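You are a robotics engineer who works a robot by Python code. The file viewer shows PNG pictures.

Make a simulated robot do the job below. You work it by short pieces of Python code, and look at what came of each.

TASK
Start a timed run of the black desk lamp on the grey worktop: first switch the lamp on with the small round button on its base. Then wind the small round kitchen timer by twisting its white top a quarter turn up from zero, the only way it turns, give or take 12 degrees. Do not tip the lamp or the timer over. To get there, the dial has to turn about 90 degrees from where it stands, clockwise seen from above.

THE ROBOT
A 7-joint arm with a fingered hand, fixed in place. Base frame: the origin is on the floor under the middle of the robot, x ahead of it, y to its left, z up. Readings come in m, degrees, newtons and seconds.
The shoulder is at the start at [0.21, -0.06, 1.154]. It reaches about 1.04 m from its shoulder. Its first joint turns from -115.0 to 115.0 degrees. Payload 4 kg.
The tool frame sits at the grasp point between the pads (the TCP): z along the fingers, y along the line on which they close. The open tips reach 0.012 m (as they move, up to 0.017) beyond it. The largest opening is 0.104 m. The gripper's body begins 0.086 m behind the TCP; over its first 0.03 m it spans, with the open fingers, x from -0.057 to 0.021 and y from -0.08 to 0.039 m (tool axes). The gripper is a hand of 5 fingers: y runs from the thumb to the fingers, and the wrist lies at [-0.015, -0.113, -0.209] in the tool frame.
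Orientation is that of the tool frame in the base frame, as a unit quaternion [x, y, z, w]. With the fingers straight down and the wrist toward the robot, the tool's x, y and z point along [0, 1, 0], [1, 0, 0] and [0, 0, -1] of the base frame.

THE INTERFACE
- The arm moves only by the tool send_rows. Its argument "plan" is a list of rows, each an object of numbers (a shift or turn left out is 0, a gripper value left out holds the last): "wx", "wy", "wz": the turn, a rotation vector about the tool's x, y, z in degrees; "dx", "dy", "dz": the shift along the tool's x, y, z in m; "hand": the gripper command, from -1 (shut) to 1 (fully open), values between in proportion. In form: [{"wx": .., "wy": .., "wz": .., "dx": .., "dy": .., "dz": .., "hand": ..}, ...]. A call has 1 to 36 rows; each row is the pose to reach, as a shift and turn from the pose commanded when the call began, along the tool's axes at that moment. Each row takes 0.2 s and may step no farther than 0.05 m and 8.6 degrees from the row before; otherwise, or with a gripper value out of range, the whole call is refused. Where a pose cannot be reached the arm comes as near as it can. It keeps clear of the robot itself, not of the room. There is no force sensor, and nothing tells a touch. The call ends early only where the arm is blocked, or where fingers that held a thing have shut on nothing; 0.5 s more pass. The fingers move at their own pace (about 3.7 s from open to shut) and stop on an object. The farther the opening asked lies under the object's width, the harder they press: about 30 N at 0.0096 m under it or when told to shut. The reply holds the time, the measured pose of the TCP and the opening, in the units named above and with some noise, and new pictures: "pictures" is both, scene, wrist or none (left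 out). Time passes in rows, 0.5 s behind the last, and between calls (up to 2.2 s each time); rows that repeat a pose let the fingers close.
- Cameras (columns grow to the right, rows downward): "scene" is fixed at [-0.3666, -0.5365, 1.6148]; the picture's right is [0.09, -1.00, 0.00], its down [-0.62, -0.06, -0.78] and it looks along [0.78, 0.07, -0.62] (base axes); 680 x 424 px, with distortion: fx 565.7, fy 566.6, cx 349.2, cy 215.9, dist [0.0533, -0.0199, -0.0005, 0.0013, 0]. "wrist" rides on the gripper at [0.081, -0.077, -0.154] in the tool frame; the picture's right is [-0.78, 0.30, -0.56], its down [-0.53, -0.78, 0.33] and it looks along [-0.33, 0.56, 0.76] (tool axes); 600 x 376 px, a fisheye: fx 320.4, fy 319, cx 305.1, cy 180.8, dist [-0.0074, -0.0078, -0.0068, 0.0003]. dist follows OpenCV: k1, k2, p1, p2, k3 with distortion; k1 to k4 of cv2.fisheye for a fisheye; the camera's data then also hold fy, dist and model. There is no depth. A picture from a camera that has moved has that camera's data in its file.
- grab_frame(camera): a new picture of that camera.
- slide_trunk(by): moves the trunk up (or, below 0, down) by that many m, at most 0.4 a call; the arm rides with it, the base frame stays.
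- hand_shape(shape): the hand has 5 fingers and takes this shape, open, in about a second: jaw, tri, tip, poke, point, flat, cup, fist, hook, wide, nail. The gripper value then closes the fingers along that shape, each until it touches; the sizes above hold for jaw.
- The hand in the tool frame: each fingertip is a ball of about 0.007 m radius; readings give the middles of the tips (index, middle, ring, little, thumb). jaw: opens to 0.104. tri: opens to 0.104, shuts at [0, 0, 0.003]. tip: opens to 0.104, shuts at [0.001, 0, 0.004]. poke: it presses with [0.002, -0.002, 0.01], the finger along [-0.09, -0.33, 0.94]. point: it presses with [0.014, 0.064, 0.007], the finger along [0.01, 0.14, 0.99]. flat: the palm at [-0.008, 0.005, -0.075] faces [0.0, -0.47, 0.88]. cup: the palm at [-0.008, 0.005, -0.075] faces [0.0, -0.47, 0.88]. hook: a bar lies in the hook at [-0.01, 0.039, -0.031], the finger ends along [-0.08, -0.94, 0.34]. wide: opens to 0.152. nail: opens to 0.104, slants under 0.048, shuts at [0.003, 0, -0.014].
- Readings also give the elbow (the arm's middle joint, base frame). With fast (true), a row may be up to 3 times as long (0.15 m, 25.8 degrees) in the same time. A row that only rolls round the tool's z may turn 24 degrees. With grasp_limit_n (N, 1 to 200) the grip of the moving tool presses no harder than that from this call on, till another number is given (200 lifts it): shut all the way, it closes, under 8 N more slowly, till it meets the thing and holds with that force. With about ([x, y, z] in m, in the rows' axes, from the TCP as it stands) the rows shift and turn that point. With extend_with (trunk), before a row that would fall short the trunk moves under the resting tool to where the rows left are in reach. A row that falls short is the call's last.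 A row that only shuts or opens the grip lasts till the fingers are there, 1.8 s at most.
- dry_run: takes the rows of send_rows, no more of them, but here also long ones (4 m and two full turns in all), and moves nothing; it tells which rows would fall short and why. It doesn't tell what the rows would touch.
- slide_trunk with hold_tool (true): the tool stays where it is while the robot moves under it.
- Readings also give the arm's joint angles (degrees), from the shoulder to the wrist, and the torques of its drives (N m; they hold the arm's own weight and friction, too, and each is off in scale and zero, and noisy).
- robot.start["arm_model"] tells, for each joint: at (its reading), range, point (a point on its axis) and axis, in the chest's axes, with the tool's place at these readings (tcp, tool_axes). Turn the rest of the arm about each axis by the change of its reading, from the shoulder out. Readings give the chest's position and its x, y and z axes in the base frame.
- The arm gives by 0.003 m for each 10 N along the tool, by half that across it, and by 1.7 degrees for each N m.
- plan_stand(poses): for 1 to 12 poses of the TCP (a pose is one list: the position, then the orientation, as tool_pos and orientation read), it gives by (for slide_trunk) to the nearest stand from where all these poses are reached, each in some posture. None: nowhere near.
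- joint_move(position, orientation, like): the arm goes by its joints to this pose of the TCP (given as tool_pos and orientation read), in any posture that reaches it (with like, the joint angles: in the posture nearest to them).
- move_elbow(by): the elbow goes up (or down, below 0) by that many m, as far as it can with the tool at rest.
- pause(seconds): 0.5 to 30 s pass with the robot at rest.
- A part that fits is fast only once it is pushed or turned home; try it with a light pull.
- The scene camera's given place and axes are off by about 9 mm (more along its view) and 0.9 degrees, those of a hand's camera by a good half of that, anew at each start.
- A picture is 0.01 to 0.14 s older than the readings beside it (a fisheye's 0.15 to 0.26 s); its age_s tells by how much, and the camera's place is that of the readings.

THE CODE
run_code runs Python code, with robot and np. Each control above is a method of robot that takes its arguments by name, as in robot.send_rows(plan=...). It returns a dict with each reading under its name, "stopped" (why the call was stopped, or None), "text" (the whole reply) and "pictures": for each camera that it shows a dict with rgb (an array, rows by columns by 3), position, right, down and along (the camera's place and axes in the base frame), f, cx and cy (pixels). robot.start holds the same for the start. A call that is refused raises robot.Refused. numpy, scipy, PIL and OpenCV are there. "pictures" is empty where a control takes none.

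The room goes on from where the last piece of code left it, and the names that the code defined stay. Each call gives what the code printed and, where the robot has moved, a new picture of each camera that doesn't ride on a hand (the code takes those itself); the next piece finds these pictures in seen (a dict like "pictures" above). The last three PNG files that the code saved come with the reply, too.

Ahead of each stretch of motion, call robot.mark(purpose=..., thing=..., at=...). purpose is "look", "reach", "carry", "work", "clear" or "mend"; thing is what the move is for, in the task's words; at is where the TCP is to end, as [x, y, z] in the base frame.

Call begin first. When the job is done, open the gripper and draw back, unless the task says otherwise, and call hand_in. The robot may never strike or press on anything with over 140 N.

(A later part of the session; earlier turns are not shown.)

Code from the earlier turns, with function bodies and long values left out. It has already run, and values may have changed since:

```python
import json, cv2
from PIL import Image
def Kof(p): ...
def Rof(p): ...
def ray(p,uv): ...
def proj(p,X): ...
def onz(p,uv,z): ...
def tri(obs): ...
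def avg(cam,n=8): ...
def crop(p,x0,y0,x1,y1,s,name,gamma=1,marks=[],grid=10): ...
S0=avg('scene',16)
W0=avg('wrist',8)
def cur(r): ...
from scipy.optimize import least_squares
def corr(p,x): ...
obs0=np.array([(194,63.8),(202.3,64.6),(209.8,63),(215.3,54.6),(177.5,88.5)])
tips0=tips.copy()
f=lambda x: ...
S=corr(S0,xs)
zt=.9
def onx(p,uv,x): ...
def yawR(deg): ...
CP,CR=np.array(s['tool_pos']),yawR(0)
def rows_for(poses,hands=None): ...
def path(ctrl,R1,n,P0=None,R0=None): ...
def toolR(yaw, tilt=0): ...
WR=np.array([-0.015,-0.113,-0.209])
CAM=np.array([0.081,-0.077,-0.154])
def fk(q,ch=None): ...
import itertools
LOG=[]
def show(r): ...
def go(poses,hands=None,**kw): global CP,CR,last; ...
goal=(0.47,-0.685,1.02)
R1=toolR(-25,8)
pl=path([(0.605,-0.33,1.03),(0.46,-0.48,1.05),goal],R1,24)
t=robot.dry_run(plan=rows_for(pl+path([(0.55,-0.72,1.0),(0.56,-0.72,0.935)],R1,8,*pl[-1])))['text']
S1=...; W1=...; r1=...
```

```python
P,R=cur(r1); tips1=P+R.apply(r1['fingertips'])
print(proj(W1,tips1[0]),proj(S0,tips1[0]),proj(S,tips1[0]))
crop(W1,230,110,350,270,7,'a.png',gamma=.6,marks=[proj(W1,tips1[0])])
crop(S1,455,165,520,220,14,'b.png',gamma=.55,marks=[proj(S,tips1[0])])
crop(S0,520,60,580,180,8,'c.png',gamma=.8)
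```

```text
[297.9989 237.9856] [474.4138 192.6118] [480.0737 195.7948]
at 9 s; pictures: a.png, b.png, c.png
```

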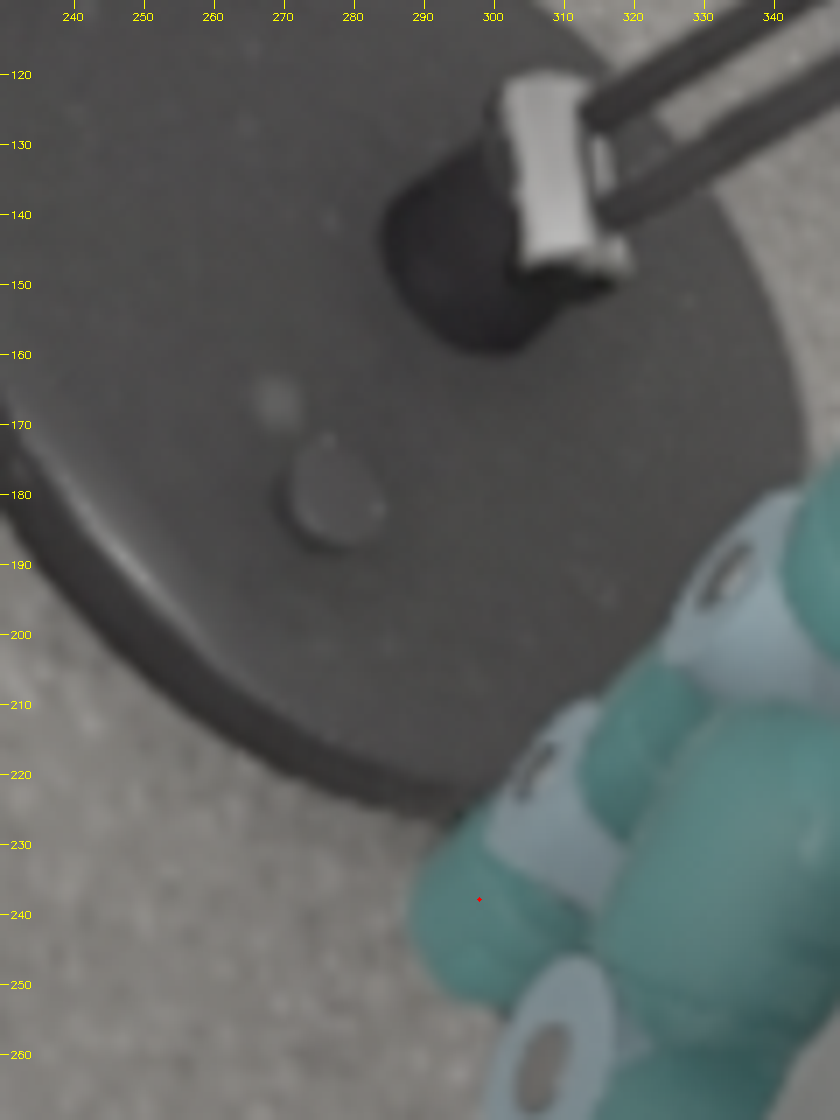

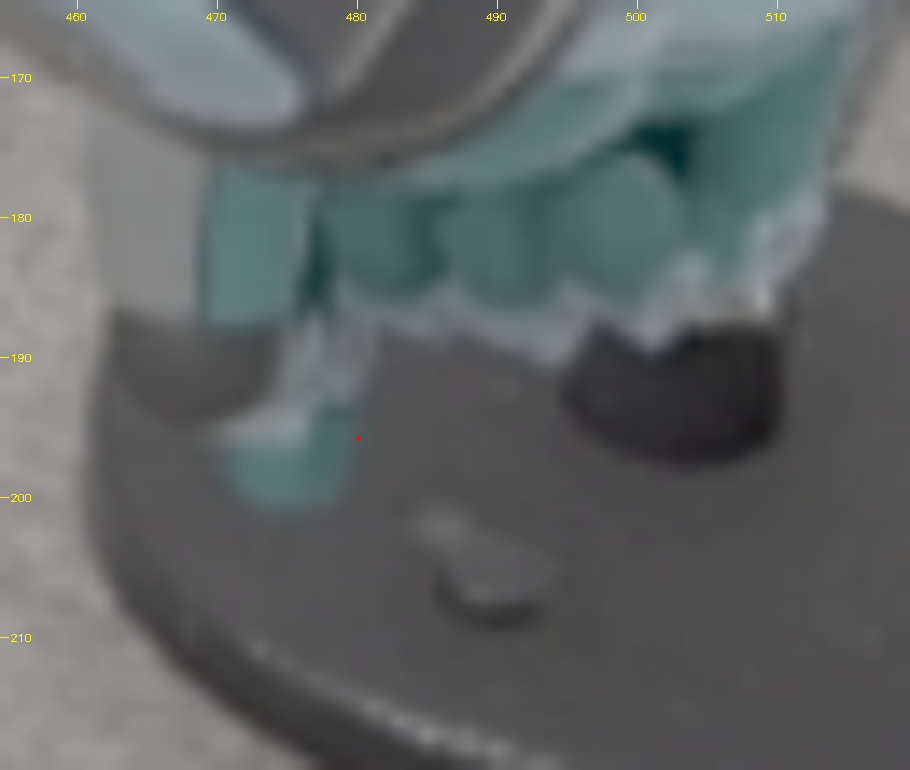

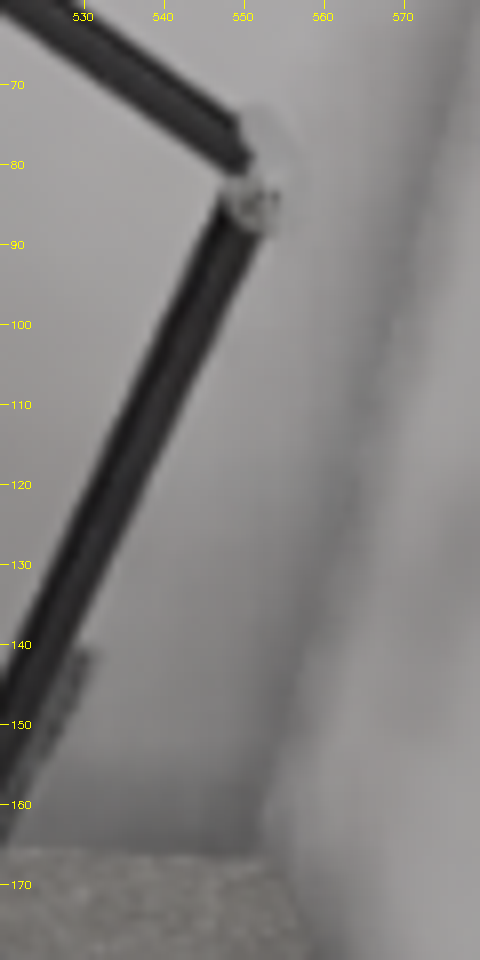

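```python
def rect(p,z,x0,x1,y0,y1,res):
    xs_=np.arange(x0,x1,res); ys_=np.arange(y0,y1,res)
    X,Y=np.meshgrid(xs_,ys_); W=np.c_[X.ravel(),Y.ravel(),np.full(X.size,z)]
    uv=proj(p,W); uv[(W-p['position'])@p['along']<0.01]=-10
    uv=uv.reshape(*X.shape,2).astype(np.float32)
    g=np.asarray(p['rgb'],np.float32).mean(2)
    return cv2.remap(g,uv[...,0],uv[...,1],cv2.INTER_CUBIC,borderValue=0)
def planematch(A,B,z,box,res=.001,half=25,srch=22,step=30,thr=.5,sig=(1.5,6)):
    a=rect(A,z,*box,res); b=rect(B,z,*box,res)
    hp=lambda i:cv2.GaussianBlur(i,(0,0),sig[0])-cv2.GaussianBlur(i,(0,0),sig[1])
    ha,hb=hp(a),hp(b); out=[]; m=half+srch
    for i in range(m,a.shape[0]-m,step):
        for j in range(m,a.shape[1]-m,step):
            t=ha[i-half:i+half+1,j-half:j+half+1]; ra=a[i-half:i+half+1,j-half:j+half+1]
            if ra.min()<60 or np.abs(t).max()>18 or t.std()<.8: continue
            c=cv2.matchTemplate(hb[i-m:i+m+1,j-m:j+m+1],t,cv2.TM_CCOEFF_NORMED)
            _,mx,_,(u,v)=cv2.minMaxLoc(c)
            if mx<thr or not(0<u<2*srch and 0<v<2*srch): continue
            du=.5*(c[v,u-1]-c[v,u+1])/(c[v,u-1]-2*mx+c[v,u+1]); dv=.5*(c[v-1,u]-c[v+1,u])/(c[v-1,u]-2*mx+c[v+1,u])
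            Xa=np.array([box[0]+j*res,box[2]+i*res,z]); d=np.array([u+du-srch,v+dv-srch,0])*res
            out.append((proj(A,Xa),proj(B,Xa+d),Xa,d,mx))
    return out
m1=planematch(W1,S0,.905,(.3,.8,-.92,-.28))
m0=planematch(W0,S0,.905,(.5,.8,-.6,-.25),step=20)
for m in m1+m0: print(m[2],m[3],round(m[4],2))
crop(W1,480,0,550,60,10,'a.png')
```

```text
[ 0.407 -0.753  0.905] [-0.0007  0.0035  0.    ] 0.79
[ 0.437 -0.723  0.905] [-0.0019  0.0021  0.    ] 0.88
[ 0.467 -0.723  0.905] [-0.0037  0.002   0.    ] 0.9
[ 0.497 -0.723  0.905] [-0.0053  0.002   0.    ] 0.85
[ 0.437 -0.693  0.905] [-0.0015  0.0009  0.    ] 0.87
[ 0.467 -0.693  0.905] [-0.0028  0.0008  0.    ] 0.88
[ 0.497 -0.693  0.905] [-0.0049  0.0004  0.    ] 0.86
[ 0.737 -0.693  0.905] [-0.0209 -0.0009  0.    ] 0.81
[ 0.437 -0.663  0.905] [-0.0013 -0.0003  0.    ] 0.9
[ 0.467 -0.663  0.905] [-0.0025 -0.0004  0.    ] 0.88
[ 0.497 -0.663  0.905] [-0.0042 -0.0007  0.    ] 0.86
[ 0.527 -0.663  0.905] [-0.0061 -0.0008  0.    ] 0.84
[ 0.707 -0.663  0.905] [-0.0188 -0.0019  0.    ] 0.81
[ 0.737 -0.663  0.905] [-0.0209 -0.0022  0.    ] 0.82
[ 0.437 -0.633  0.905] [-0.0008 -0.0014  0.    ] 0.88
[ 0.467 -0.633  0.905] [-0.0023 -0.002   0.    ] 0.86
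[ 0.497 -0.633  0.905] [-0.0039 -0.0021  0.    ] 0.86
[ 0.527 -0.633  0.905] [-0.006  -0.0024  0.    ] 0.83
[ 0.557 -0.633  0.905] [-0.0081 -0.0027  0.    ] 0.82
[ 0.587 -0.633  0.905] [-0.0099 -0.0028  0.    ] 0.84
[ 0.617 -0.633  0.905] [-0.0119 -0.003   0.    ] 0.84
[ 0.647 -0.633  0.905] [-0.0138 -0.0031  0.    ] 0.83
[ 0.677 -0.633  0.905] [-0.0158 -0.0034  0.    ] 0.78
[ 0.707 -0.633  0.905] [-0.0181 -0.0038  0.    ] 0.8
[ 0.737 -0.633  0.905] [-0.0204 -0.0038  0.    ] 0.75
[ 0.437 -0.603  0.905] [-0.0006 -0.0028  0.    ] 0.87
[ 0.467 -0.603  0.905] [-0.0021 -0.0031  0.    ] 0.86
[ 0.497 -0.603  0.905] [-0.0038 -0.0035  0.    ] 0.81
[ 0.527 -0.603  0.905] [-0.0057 -0.0036  0.    ] 0.83
[ 0.557 -0.603  0.905] [-0.0074 -0.0038  0.    ] 0.82
[ 0.587 -0.603  0.905] [-0.0096 -0.0044  0.    ] 0.8
[ 0.617 -0.603  0.905] [-0.0115 -0.0047  0.    ] 0.82
[ 0.647 -0.603  0.905] [-0.0132 -0.0047  0.    ] 0.78
[ 0.677 -0.603  0.905] [-0.016  -0.0051  0.    ] 0.81
[ 0.707 -0.603  0.905] [-0.0177 -0.0054  0.    ] 0.75
[ 0.737 -0.603  0.905] [-0.0202 -0.006   0.    ] 0.73
[ 0.437 -0.573  0.905] [ 0.0001 -0.0041  0.    ] 0.86
[ 0.467 -0.573  0.905] [-0.0021 -0.0044  0.    ] 0.85
[ 0.497 -0.573  0.905] [-0.0037 -0.0047  0.    ] 0.86
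[ 0.527 -0.573  0.905] [-0.0054 -0.005   0.    ] 0.85
[ 0.557 -0.573  0.905] [-0.007  -0.0052  0.    ] 0.79
[ 0.587 -0.573  0.905] [-0.0094 -0.0059  0.    ] 0.81
[ 0.617 -0.573  0.905] [-0.0109 -0.0061  0.    ] 0.8
[ 0.647 -0.573  0.905] [-0.0129 -0.0066  0.    ] 0.79
[ 0.677 -0.573  0.905] [-0.0161 -0.0064  0.    ] 0.78
[ 0.707 -0.573  0.905] [-0.0176 -0.007   0.    ] 0.8
[ 0.737 -0.573  0.905] [-0.0199 -0.0074  0.    ] 0.79
[ 0.437 -0.543  0.905] [ 0.0005 -0.0053  0.    ] 0.87
[ 0.467 -0.543  0.905] [-0.0013 -0.0058  0.    ] 0.88
[ 0.497 -0.543  0.905] [-0.0029 -0.0058  0.    ] 0.84
[ 0.527 -0.543  0.905] [-0.0051 -0.0065  0.    ] 0.84
[ 0.557 -0.543  0.905] [-0.0067 -0.007   0.    ] 0.86
[ 0.587 -0.543  0.905] [-0.0091 -0.0072  0.    ] 0.83
[ 0.617 -0.543  0.905] [-0.0105 -0.0077  0.    ] 0.8
[ 0.647 -0.543  0.905] [-0.0129 -0.008   0.    ] 0.77
[ 0.677 -0.543  0.905] [-0.0156 -0.008   0.    ] 0.77
[ 0.707 -0.543  0.905] [-0.0176 -0.0084  0.    ] 0.79
[ 0.737 -0.543  0.905] [-0.0199 -0.009   0.    ] 0.77
[ 0.557 -0.513  0.905] [-0.0065 -0.0083  0.    ] 0.76
[ 0.587 -0.513  0.905] [-0.0083 -0.0087  0.    ] 0.83
[ 0.617 -0.513  0.905] [-0.0103 -0.0091  0.    ] 0.84
[ 0.647 -0.513  0.905] [-0.0128 -0.0097  0.    ] 0.79
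[ 0.677 -0.513  0.905] [-0.0147 -0.01    0.    ] 0.79
[ 0.707 -0.513  0.905] [-0.0173 -0.0103  0.    ] 0.8
[ 0.737 -0.513  0.905] [-0.0198 -0.0107  0.    ] 0.72
[ 0.617 -0.483  0.905] [-0.0103 -0.0105  0.    ] 0.81
[ 0.647 -0.483  0.905] [-0.0128 -0.011   0.    ] 0.84
[ 0.677 -0.483  0.905] [-0.0147 -0.0118  0.    ] 0.79
[ 0.707 -0.483  0.905] [-0.017  -0.0118  0.    ] 0.8
[ 0.737 -0.483  0.905] [-0.0192 -0.0125  0.    ] 0.72
[ 0.677 -0.453  0.905] [-0.0147 -0.0133  0.    ] 0.82
[ 0.707 -0.453  0.905] [-0.0163 -0.0134  0.    ] 0.78
[ 0.737 -0.453  0.905] [-0.0195 -0.0142  0.    ] 0.72
[ 0.707 -0.423  0.905] [-0.0163 -0.015   0.    ] 0.78
[ 0.667 -0.553  0.905] [-0.0071  0.0022  0.    ] 0.81
[ 0.687 -0.553  0.905] [-0.0079  0.002   0.    ] 0.79
[ 0.707 -0.553  0.905] [-0.0087  0.0016  0.    ] 0.79
[ 0.727 -0.553  0.905] [-0.0096  0.0015  0.    ] 0.72
[ 0.667 -0.533  0.905] [-0.0066  0.0014  0.    ] 0.83
[ 0.687 -0.533  0.905] [-0.0076  0.0013  0.    ] 0.81
[ 0.707 -0.533  0.905] [-0.0085  0.0011  0.    ] 0.76
[ 0.727 -0.533  0.905] [-0.0092  0.0011  0.    ] 0.71
[ 0.667 -0.513  0.905] [-0.0062  0.001   0.    ] 0.85
[ 0.687 -0.513  0.905] [-0.0075  0.0011  0.    ] 0.81
[ 0.707 -0.513  0.905] [-0.0084  0.001   0.    ] 0.78
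[ 0.727 -0.513  0.905] [-0.0094  0.0007  0.    ] 0.71
[ 0.667 -0.493  0.905] [-0.0065  0.0005  0.    ] 0.85
[ 0.687 -0.493  0.905] [-0.0073  0.0006  0.    ] 0.84
[ 0.707 -0.493  0.905] [-0.0082  0.0006  0.    ] 0.83
[ 0.667 -0.473  0.905] [-0.0066  0.0001  0.    ] 0.88
[ 0.687 -0.473  0.905] [-0.007   0.0002  0.    ] 0.87
[ 0.707 -0.473  0.905] [-0.0079  0.0001  0.    ] 0.78
[ 0.667 -0.453  0.905] [-0.0064 -0.0004  0.    ] 0.89
[ 0.687 -0.453  0.905] [-0.007  -0.0003  0.    ] 0.89
[ 0.707 -0.453  0.905] [-0.0074 -0.0004  0.    ] 0.7
[ 0.647 -0.433  0.905] [-0.0054 -0.0009  0.    ] 0.85
[ 0.667 -0.433  0.905] [-0.0062 -0.001   0.    ] 0.91
[ 0.687 -0.433  0.905] [-0.0068 -0.0008  0.    ] 0.82
[ 0.707 -0.433  0.905] [-0.0068 -0.0006  0.    ] 0.63
[ 0.647 -0.413  0.905] [-0.0053 -0.0014  0.    ] 0.83
[ 0.667 -0.413  0.905] [-0.006  -0.0014  0.    ] 0.82
[ 0.687 -0.413  0.905] [-0.0064 -0.001   0.    ] 0.67
at 9 s; pictures: a.png
```

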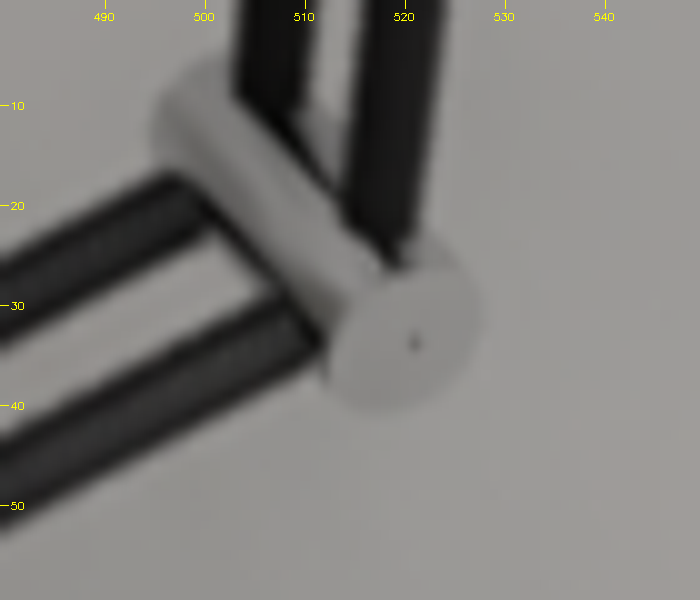

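```python
views=[(W0,m0),(W1,m1)]
sobs=[(tips0,obs0),(tips1[:1],np.array([(475.5,197.2)]))]
wobs=[(W1,tips1[:1],np.array([(300,240.5)])),(W0,tips0[[0,1,2,4]],np.array([(321.5,164),(340,177.5),(361,187.5),(271,340)]))]
pobs=[(1,(277.5,179),(490.2,204.6)),(1,(269,166.5),(486,202)),(1,(519.8,33),(551.3,85))]
def unpack(x):
    Sc=corr(S0,x[:6]); Ws=[corr(corr(v[0],x[6:12]),x[13+6*i:19+6*i]) for i,v in enumerate(views)]
    return Sc,Ws,x[12]
def F(x):
    Sc,Ws,z=unpack(x); o=[]
    for Wc,(v,m) in zip(Ws,views):
        if len(m): o.append(((proj(Sc,onz(Wc,np.array([k[0] for k in m]),z))-np.array([k[1] for k in m]))/.3).ravel())
    for X,u in sobs: o.append(((proj(Sc,X)-u)/(.7*len(X)**.5)).ravel())
    for W,X,u in wobs: o.append(((proj(corr(W,x[6:12]),X)-u)/2.5).ravel())
    for i,a,b in pobs:
        X,_=tri([(Ws[i],a),(Sc,b)]); o.append((proj(Sc,X)-b)/.3)
    o+=[x[:3]/np.radians(.55),x[3:6]/[.006,.006,.012],x[6:9]/np.radians(.35),x[9:12]/[.003,.003,.006]]
    for i in range(len(views)): o+=[x[13+6*i:16+6*i]/np.radians(.12),x[16+6*i:19+6*i]/.0007]
    return np.concatenate(o)
def solve():
    global xb,Sc,Ws,zt
    x0=np.zeros(13+6*len(views)); x0[12]=.905
    sol=least_squares(F,x0,x_scale=.01,loss='soft_l1'); xb=sol.x; Sc,Ws,zt=unpack(xb)
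    sd=np.sqrt(np.diag(np.linalg.inv(sol.jac.T@sol.jac)))
    print(xb[:13],'\n',sd[:13],'\n',xb[13:].reshape(-1,6),'rms',np.sqrt(np.mean(F(xb)**2)))
    for i,a,b in pobs: print(tri([(Ws[i],a),(Sc,b)]))
    for X,u in sobs: print((proj(Sc,X)-u).ravel())
    for W,X,u in wobs: print((proj(corr(W,xb[6:12]),X)-u).ravel())
solve()
```

```text
[ 0.009  -0.0067 -0.0073  0.0023  0.0039 -0.0128 -0.0068  0.0019 -0.0047 -0.0023 -0.0028  0.004   0.911 ] 
 [0.0018 0.0027 0.0018 0.0032 0.0021 0.0026 0.0027 0.0027 0.0024 0.0008 0.0009 0.0016 0.0015] 
 [[-0.0001  0.0002 -0.0004  0.0001  0.     -0.0001]
 [-0.0005  0.0001 -0.0001 -0.0001 -0.0001  0.    ]] rms 0.29206334748407065
(array([ 0.563 , -0.7292,  0.9356]), [array([ 0.3, -0.2]), array([-0.1,  0.1])])
(array([ 0.578 , -0.7232,  0.9311]), [array([-0.,  0.]), array([ 0., -0.])])
(array([ 0.5898, -0.7988,  1.184 ]), [array([-0. ,  0.1]), array([-0., -0.])])
[-0.3227  0.5462 -0.4915  0.4421 -0.0148  0.5267  0.1054  0.9467 -0.0929 -0.2604]
[ 0.1412 -0.4398]
[0.832  1.1099]
[ 0.1032 -0.014  -0.9225 -1.1113  0.3201  1.4212 -0.6983 -2.4811]
at 9 s; pictures: none, as the robot has not moved
```

```python
print('post',onz(Sc,(502.5,192.5),.931),'hinge end',tri([(Ws[1],(308.5,148)),(Sc,(504,187))]))
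BTN=np.array([.563,-.7292,.9352]); TIP=np.array([.002,.0008,.0033])
R2=toolR(-25,17)
def tcp_for(h): return BTN+[0,0,.007+h]-R2.apply(TIP)
g=tcp_for(.015)
pl=path([g+[-.02,.01,.05],g],R2,9)
t=robot.dry_run(plan=rows_for(pl+[(tcp_for(-.008),R2)]))['text']; print(t)
if t.startswith('every'):
    robot.mark(purpose='reach',thing='small round button on the lamp base',at=g.tolist())
    r2=go(pl)
    S2=avg('scene',8); W2=avg('wrist',8)
    P,R=cur(r2); tips2=P+R.apply(r2['fingertips']); W2c=corr(W2,xb[6:12]); print(tips2[0])
    crop(W2,0,0,600,376,2,'a.png',grid=50,gamma=.8)
    crop(W2,230,190,350,300,8,'b.png',gamma=.6,marks=proj(W2c,[tips2[0],BTN]))
    crop(S2,455,165,520,220,14,'c.png',gamma=.55,marks=proj(Sc,[tips2[0],BTN]))
```

```text
post [ 0.6153 -0.76    0.931 ] hinge end (array([ 0.5934, -0.7555,  0.9588]), [array([ 0.7, -0.6]), array([-0.3,  0.4])])
every row is in reach
fingertips at the last pose, as now bent (base frame): [[0.562, -0.729, 0.936], [0.54, -0.731, 0.982], [0.528, -0.743, 0.989], [0.52, -0.753, 0.995], [0.548, -0.718, 0.977]]
stopped None
time_s 11.1
tool_pos [0.5598, -0.73, 0.9613]
orientation [0.834, 0.533, 0.079, 0.121]
grip_width 0.0001
fingertips [[0.0019, 0.0008, 0.0033], [-0.0094, -0.0035, -0.0464], [-0.025, -0.0068, -0.0551], [-0.038, -0.0087, -0.0624], [0.0067, -0.0028, -0.0414]]
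joint angles [91.0, 55.9, 29.0, 86.0, -111.9, -20.3, 62.6]
joint torques [0.66, -26.38, 5.97, -7.17, 0.42, -0.46, 0.06]
elbow [0.2229, -0.4302, 1.3637]
chest position [0.2118, -0.0019, 1.1538]
err [-0.0008  0.0003  0.0012] [ 0.3881  0.207  -0.1335]
[ 0.5622 -0.729   0.9584]
at 11 s; pictures: scene, a.png, b.png, c.png
```

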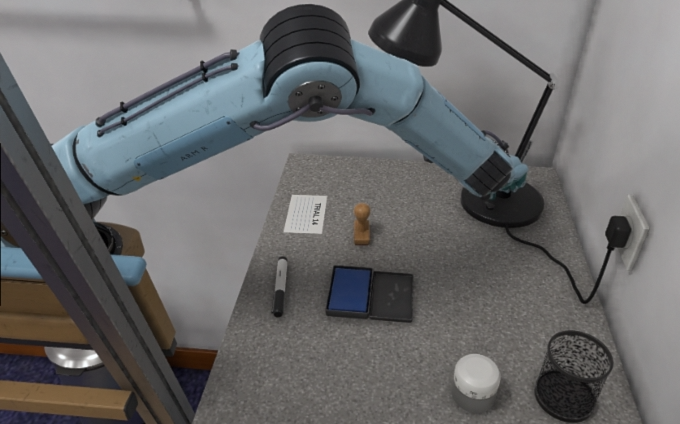

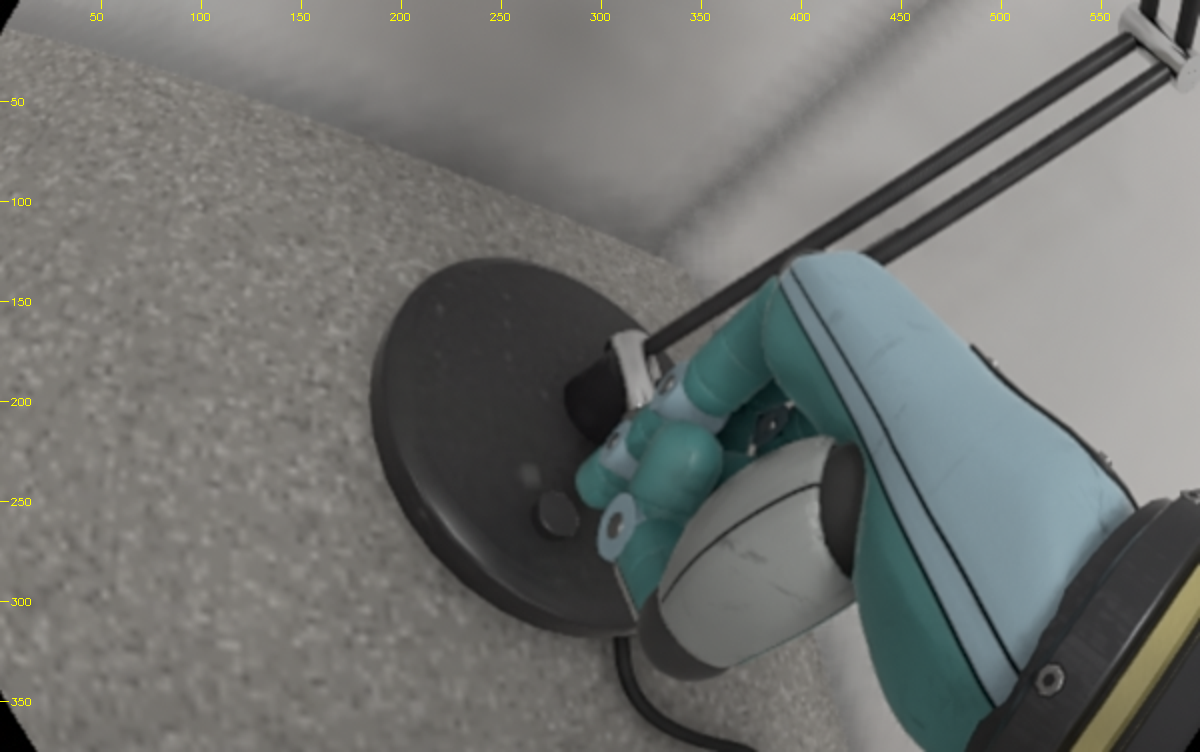

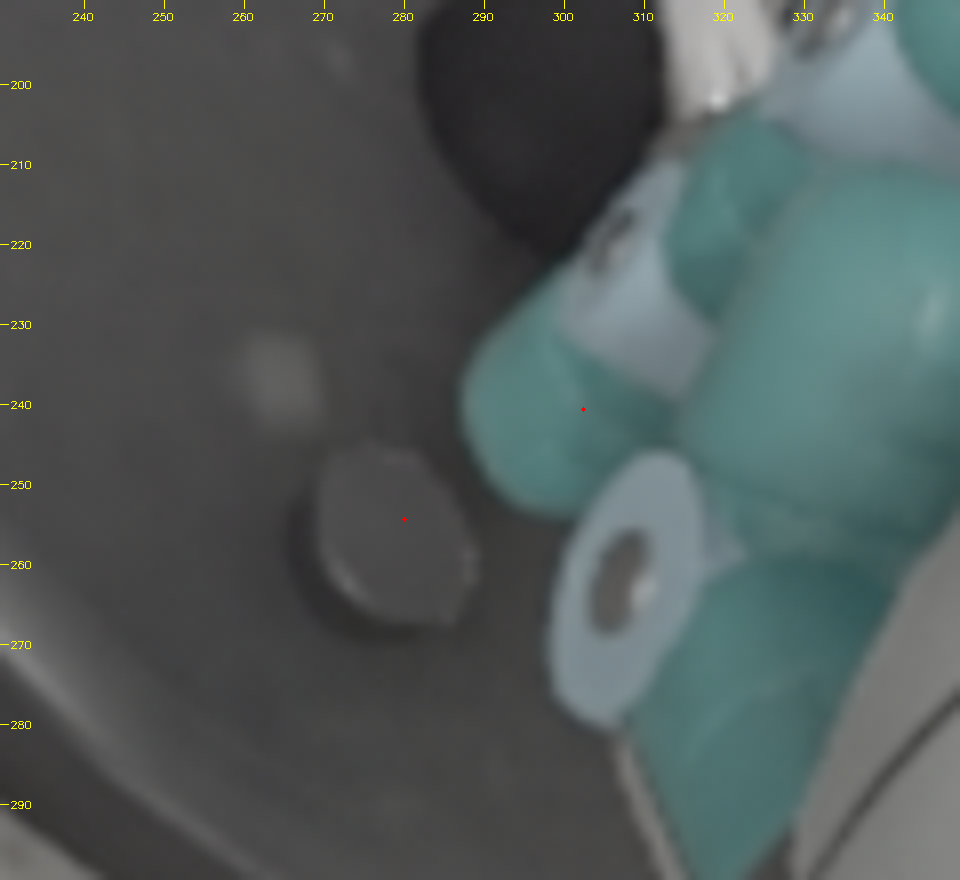

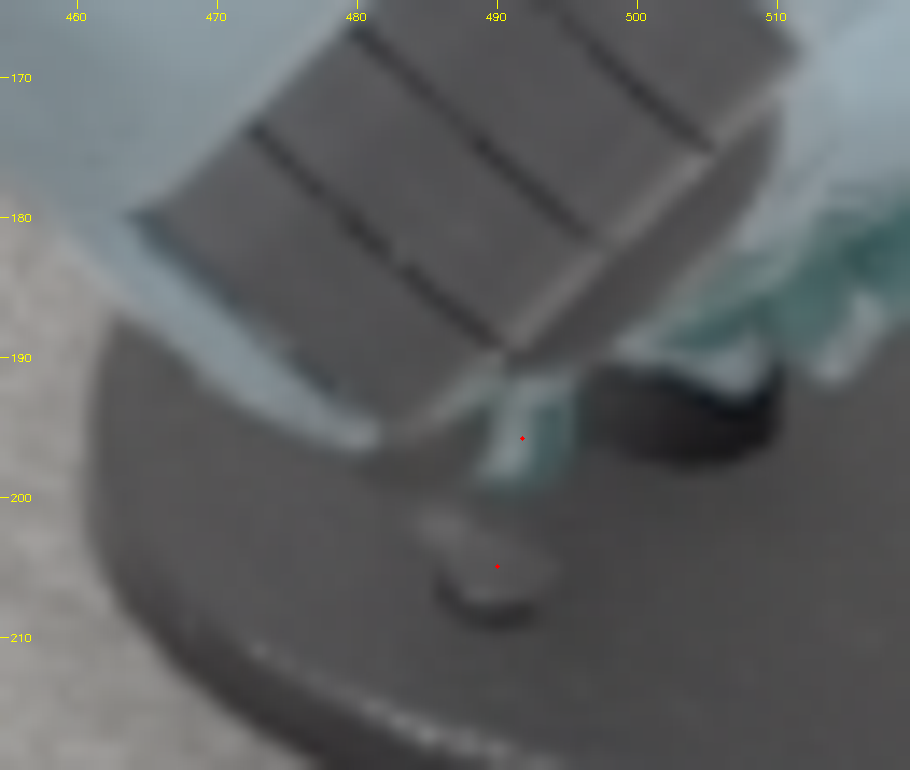

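```python
print(tri([(Ws[1],(277.5,179)),(Sc,(490.2,204.6)),(W2c,(279,256.3))]))
g=tcp_for(-.0065)
robot.mark(purpose='work',thing='small round button on the lamp base',at=g.tolist())
r3=go([(tcp_for(h),R2) for h in(.010,.004,0,-.0035,-.0065)])
S3=avg('scene',4); W3=avg('wrist',6)
crop(W3,0,0,600,376,2,'a.png',grid=50,gamma=.8)
crop(W3,230,190,350,300,8,'b.png',gamma=.6)
```

```text
(array([ 0.5622, -0.7287,  0.9358]), [array([0. , 0.4]), array([-0.3,  0.3]), array([ 1.1, -1.3])])
stopped None
time_s 12.4
tool_pos [0.5595, -0.7295, 0.9409]
orientation [0.833, 0.533, 0.08, 0.123]
grip_width 0.0001
fingertips [[0.0016, 0.0, 0.0038], [-0.0094, -0.0035, -0.0464], [-0.025, -0.0068, -0.0551], [-0.038, -0.0087, -0.0624], [0.0067, -0.0028, -0.0414]]
joint angles [93.0, 58.8, 32.3, 85.9, -112.8, -17.8, 60.5]
joint torques [0.2, -24.17, 5.18, -5.75, 0.06, -0.21, 0.03]
elbow [0.2106, -0.4401, 1.3427]
chest position [0.2117, -0.0017, 1.1535]
err [-0.0011  0.0008  0.0023] [ 0.1218  0.19   -0.1984]
at 12 s; pictures: scene, a.png, b.png
```

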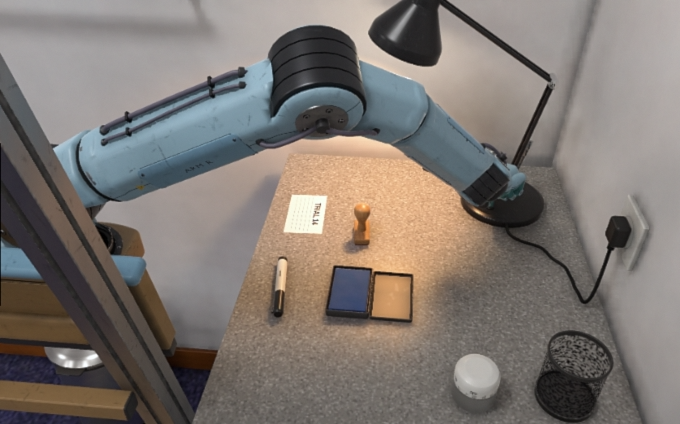

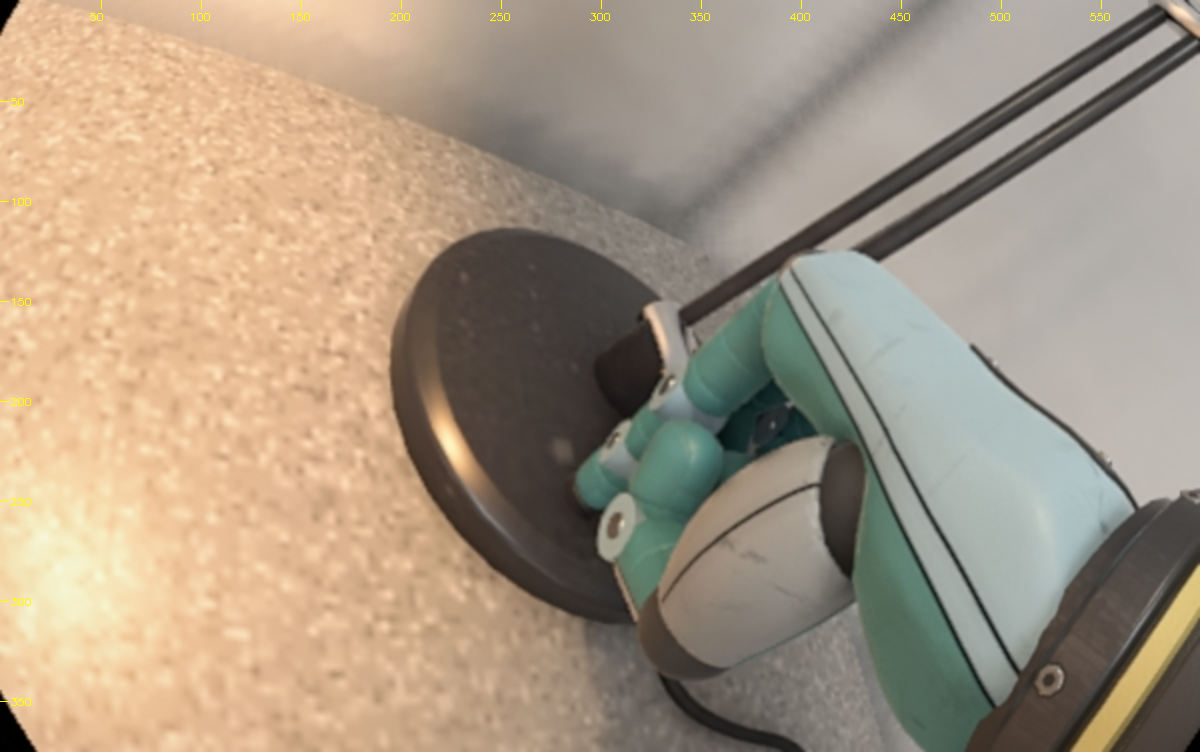

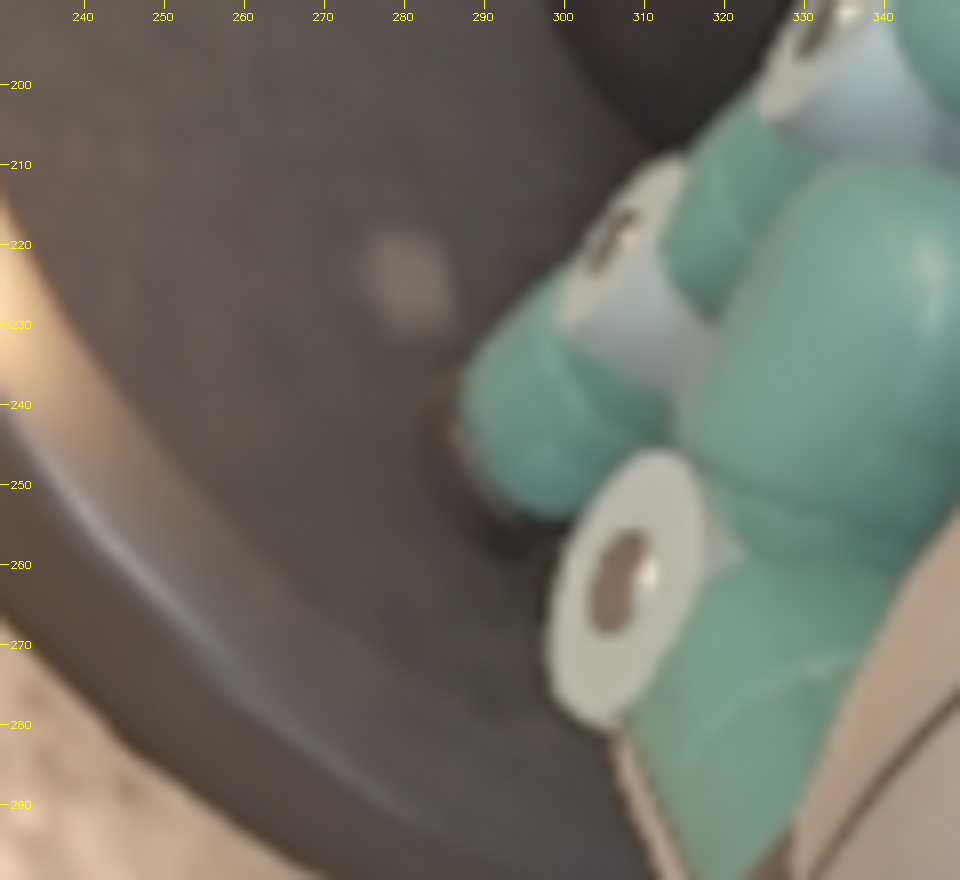

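```python
def circ(c,r,z,n=72):
    a=np.linspace(0,2*np.pi,n,endpoint=False); return np.c_[c[0]+r*np.cos(a),c[1]+r*np.sin(a),np.full(n,z)]
bot=np.array([(456,405),(461,409),(468,412),(476,413.3),(484,412),(490,408.5)])
seam=np.array([(454.3,383),(457,388),(461,392),(466,395.6),(472,398),(479,398.8),(485,398.2),(490,396.5),(495,393)])
def ft(x):
    cx,cy,r,h=x
    return np.r_[np.linalg.norm(onz(Sc,bot,zt+.001)[:,:2]-[cx,cy],axis=1)-r,2*(np.linalg.norm(onz(Sc,seam,zt+h)[:,:2]-[cx,cy],axis=1)-r)]*1000
so=least_squares(ft,[.14,-.66,.03,.03]); print(so.x,so.fun); T=so.x
for h in(.055,.06,.065,.07): print(h,onz(Sc,(478.3,368.8),zt+h))
print('cup',onz(Sc,[(566,395),(536,392),(597,398)],zt),onz(Sc,[(580,356),(547,352),(613,360)],zt+.09))
crop(S0,440,340,520,424,10,'b.png',gamma=.8,marks=proj(Sc,np.r_[circ(T,T[2],zt),circ(T,T[2],zt+T[3]),circ(T,T[2]-.002,zt+.052),circ(T,.017,zt+.06)]))
crop(S3,440,320,630,424,6,'c.png',gamma=.8)
```

```text
[ 0.1293 -0.6672  0.0313  0.035 ] [ 0.4719  0.3121 -0.1969 -0.2783 -0.268  -0.05   -0.4764  0.1139 -0.1968  0.506   0.5152 -0.3842 -0.5111 -0.2145  0.6526]
0.055 [ 0.1324 -0.6688  0.966 ]
0.06 [ 0.1285 -0.6678  0.971 ]
0.065 [ 0.1246 -0.6668  0.976 ]
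0.07 [ 0.1207 -0.6659  0.981 ]
cup [[ 0.1437 -0.8008  0.911 ]
 [ 0.1439 -0.759   0.911 ]
 [ 0.1437 -0.8434  0.911 ]] [[ 0.1414 -0.7983  1.001 ]
 [ 0.1432 -0.756   1.001 ]
 [ 0.1397 -0.84    1.001 ]]
at 12 s; pictures: b.png, c.png
```

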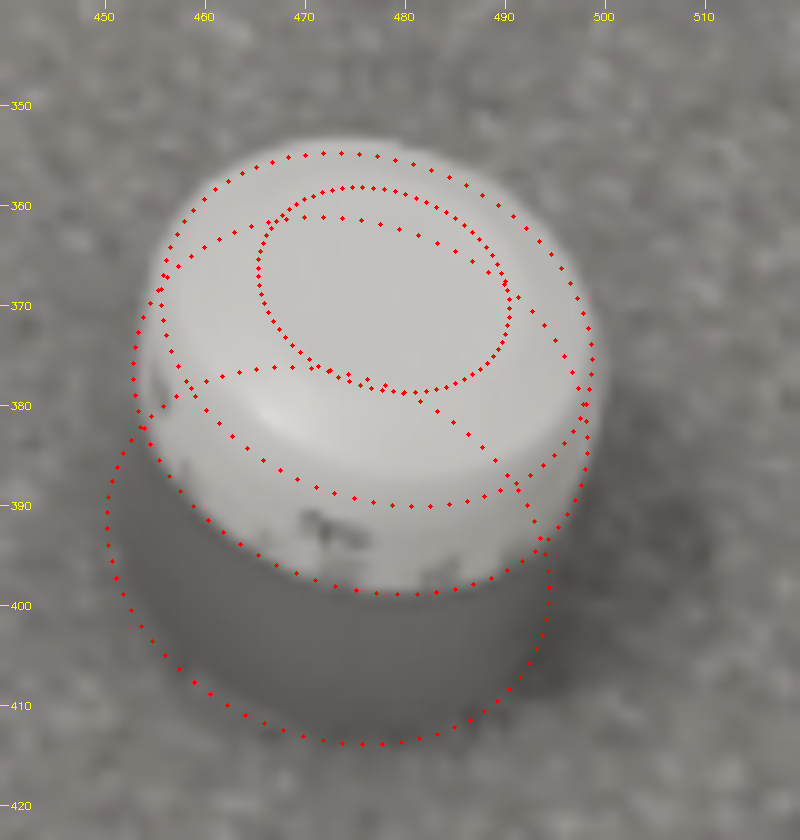

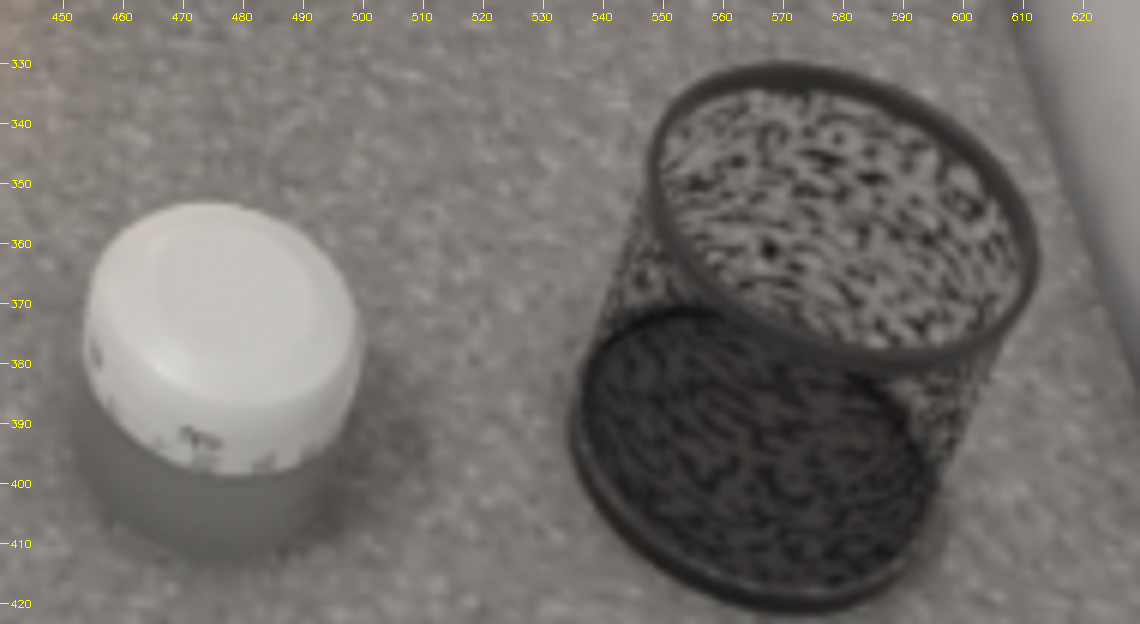

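```python
TC=np.array([.129,-.6675])
for y0 in(-45,-60,-75,-90,-105):
    pre=np.array([.145,-.662,1.035])
    pl=[(CP+[0,0,.008],CR)]
    pl+=path([CP+[-.01,0,.11],(.30,-.66,1.07),pre],toolR(y0),18,*pl[0])
    ex=[(np.r_[TC,.958],toolR(y0))]+[(np.r_[TC,.956],toolR(y0-a)) for a in range(10,111,10)]+[(np.r_[TC,1.08],toolR(y0-100))]
    print(y0,robot.dry_run(plan=rows_for(pl+ex))['text'].split('\n')[0])
    print([float(round(min(np.linalg.norm(p+r.apply(o)-np.array([.61,-.535,1.26])) for p,r in pl),3)) for o in(WR,CAM,[0.02,.04,-.09],[.02,0,-.13])])
for p,r in pl: print(p)
Image.fromarray(np.zeros((8,8,3),np.uint8)).save('a.png')
```

```text
-45 every row is in reach
[0.278, 0.207, 0.243, 0.229]
-60 every row is in reach
[0.275, 0.202, 0.244, 0.228]
-75 every row is in reach
[0.272, 0.197, 0.246, 0.227]
-90 every row is in reach
[0.269, 0.193, 0.248, 0.227]
-105 every row is in reach
[0.266, 0.188, 0.249, 0.226]
[ 0.5606 -0.7303  0.9466]
[ 0.5601 -0.7303  0.9501]
[ 0.5577 -0.7298  0.9602]
[ 0.5503 -0.7282  0.9754]
[ 0.5353 -0.7247  0.9926]
[ 0.5126 -0.7192  1.0088]
[ 0.4834 -0.7123  1.0224]
[ 0.4494 -0.7045  1.0333]
[ 0.4121 -0.6964  1.0413]
[ 0.3731 -0.6885  1.0468]
[ 0.3338 -0.6813  1.0498]
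[ 0.2954 -0.675   1.0506]
[ 0.2592 -0.6699  1.0497]
[ 0.2265 -0.6661  1.0475]
[ 0.1982 -0.6637  1.0443]
[ 0.1754 -0.6624  1.0409]
[ 0.1586 -0.662   1.0379]
[ 0.1484 -0.662   1.0358]
[ 0.145 -0.662  1.035]
at 12 s; pictures: scene, a.png
```

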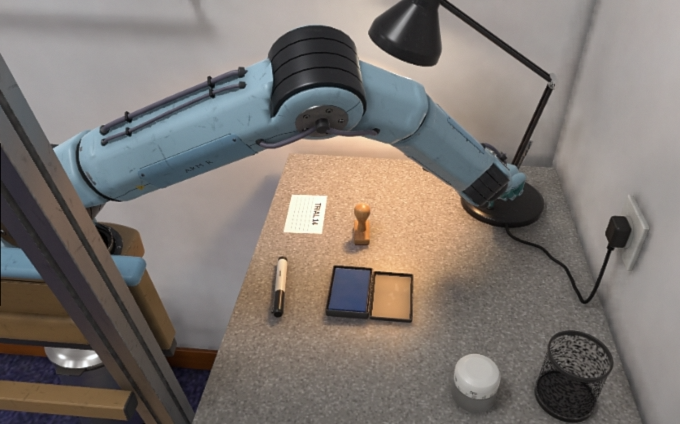

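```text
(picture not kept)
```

```python
pre=np.array([.14,-.655,1.04]); R4=toolR(-60)
pl=[(CP+[0,0,.006],CR)]
pl+=path([CP+[-.005,0,.11],(.30,-.66,1.07),pre],R4,19,*pl[0])[1:]
robot.mark(purpose='reach',thing='white top of the kitchen timer',at=pre.tolist())
r4=go(pl)
if not r4['stopped']:
    W4p=avg('wrist',6)
    r4=robot.hand_shape(shape='tri'); show(r4)
S4=avg('scene',8); W4=avg('wrist',10); W4c=corr(W4,xb[6:12])
crop(W4,0,0,600,376,2,'a.png',grid=50,gamma=.8)
u,v=proj(W4c,np.r_[TC,zt+.035]).astype(int)
crop(W4,u-60,v-55,u+60,v+55,8,'b.png',gamma=.8)
```

```text
stopped None
time_s 16.6
tool_pos [0.1392, -0.6545, 1.0413]
orientation [0.966, 0.259, 0.001, -0.001]
grip_width 0.0001
fingertips [[0.0035, 0.001, 0.0031], [-0.0094, -0.0035, -0.0464], [-0.025, -0.0068, -0.0551], [-0.038, -0.0087, -0.0624], [0.0067, -0.0028, -0.0414]]
joint angles [96.6, 29.6, -11.7, 109.0, -110.6, -33.7, 76.9]
joint torques [0.59, -20.09, -0.99, -7.8, 0.4, -0.32, 0.04]
elbow [0.1737, -0.3016, 1.5028]
chest position [0.2097, -0.0019, 1.1548]
err [-0.0008  0.0005  0.0013] [ 0.081   0.1403 -0.0178]
stopped None
time_s 17.5
tool_pos [0.1393, -0.6545, 1.0411]
orientation [0.966, 0.26, 0.0, 0.0]
grip_width 0.0968
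fingertips [[0.0081, 0.0549, 0.0041], [-0.0094, 0.0545, 0.0051], [-0.025, -0.0068, -0.0551], [-0.0376, -0.008, -0.0623], [0.0001, -0.0584, 0.0016]]
joint angles [96.6, 29.6, -11.7, 109.0, -110.6, -33.6, 76.9]
joint torques [0.15, -20.59, -0.98, -7.54, 0.48, -0.25, 0.08]
elbow [0.1737, -0.3016, 1.5028]
chest position [0.2097, -0.0019, 1.1548]
at 18 s; pictures: scene, a.png, b.png
```

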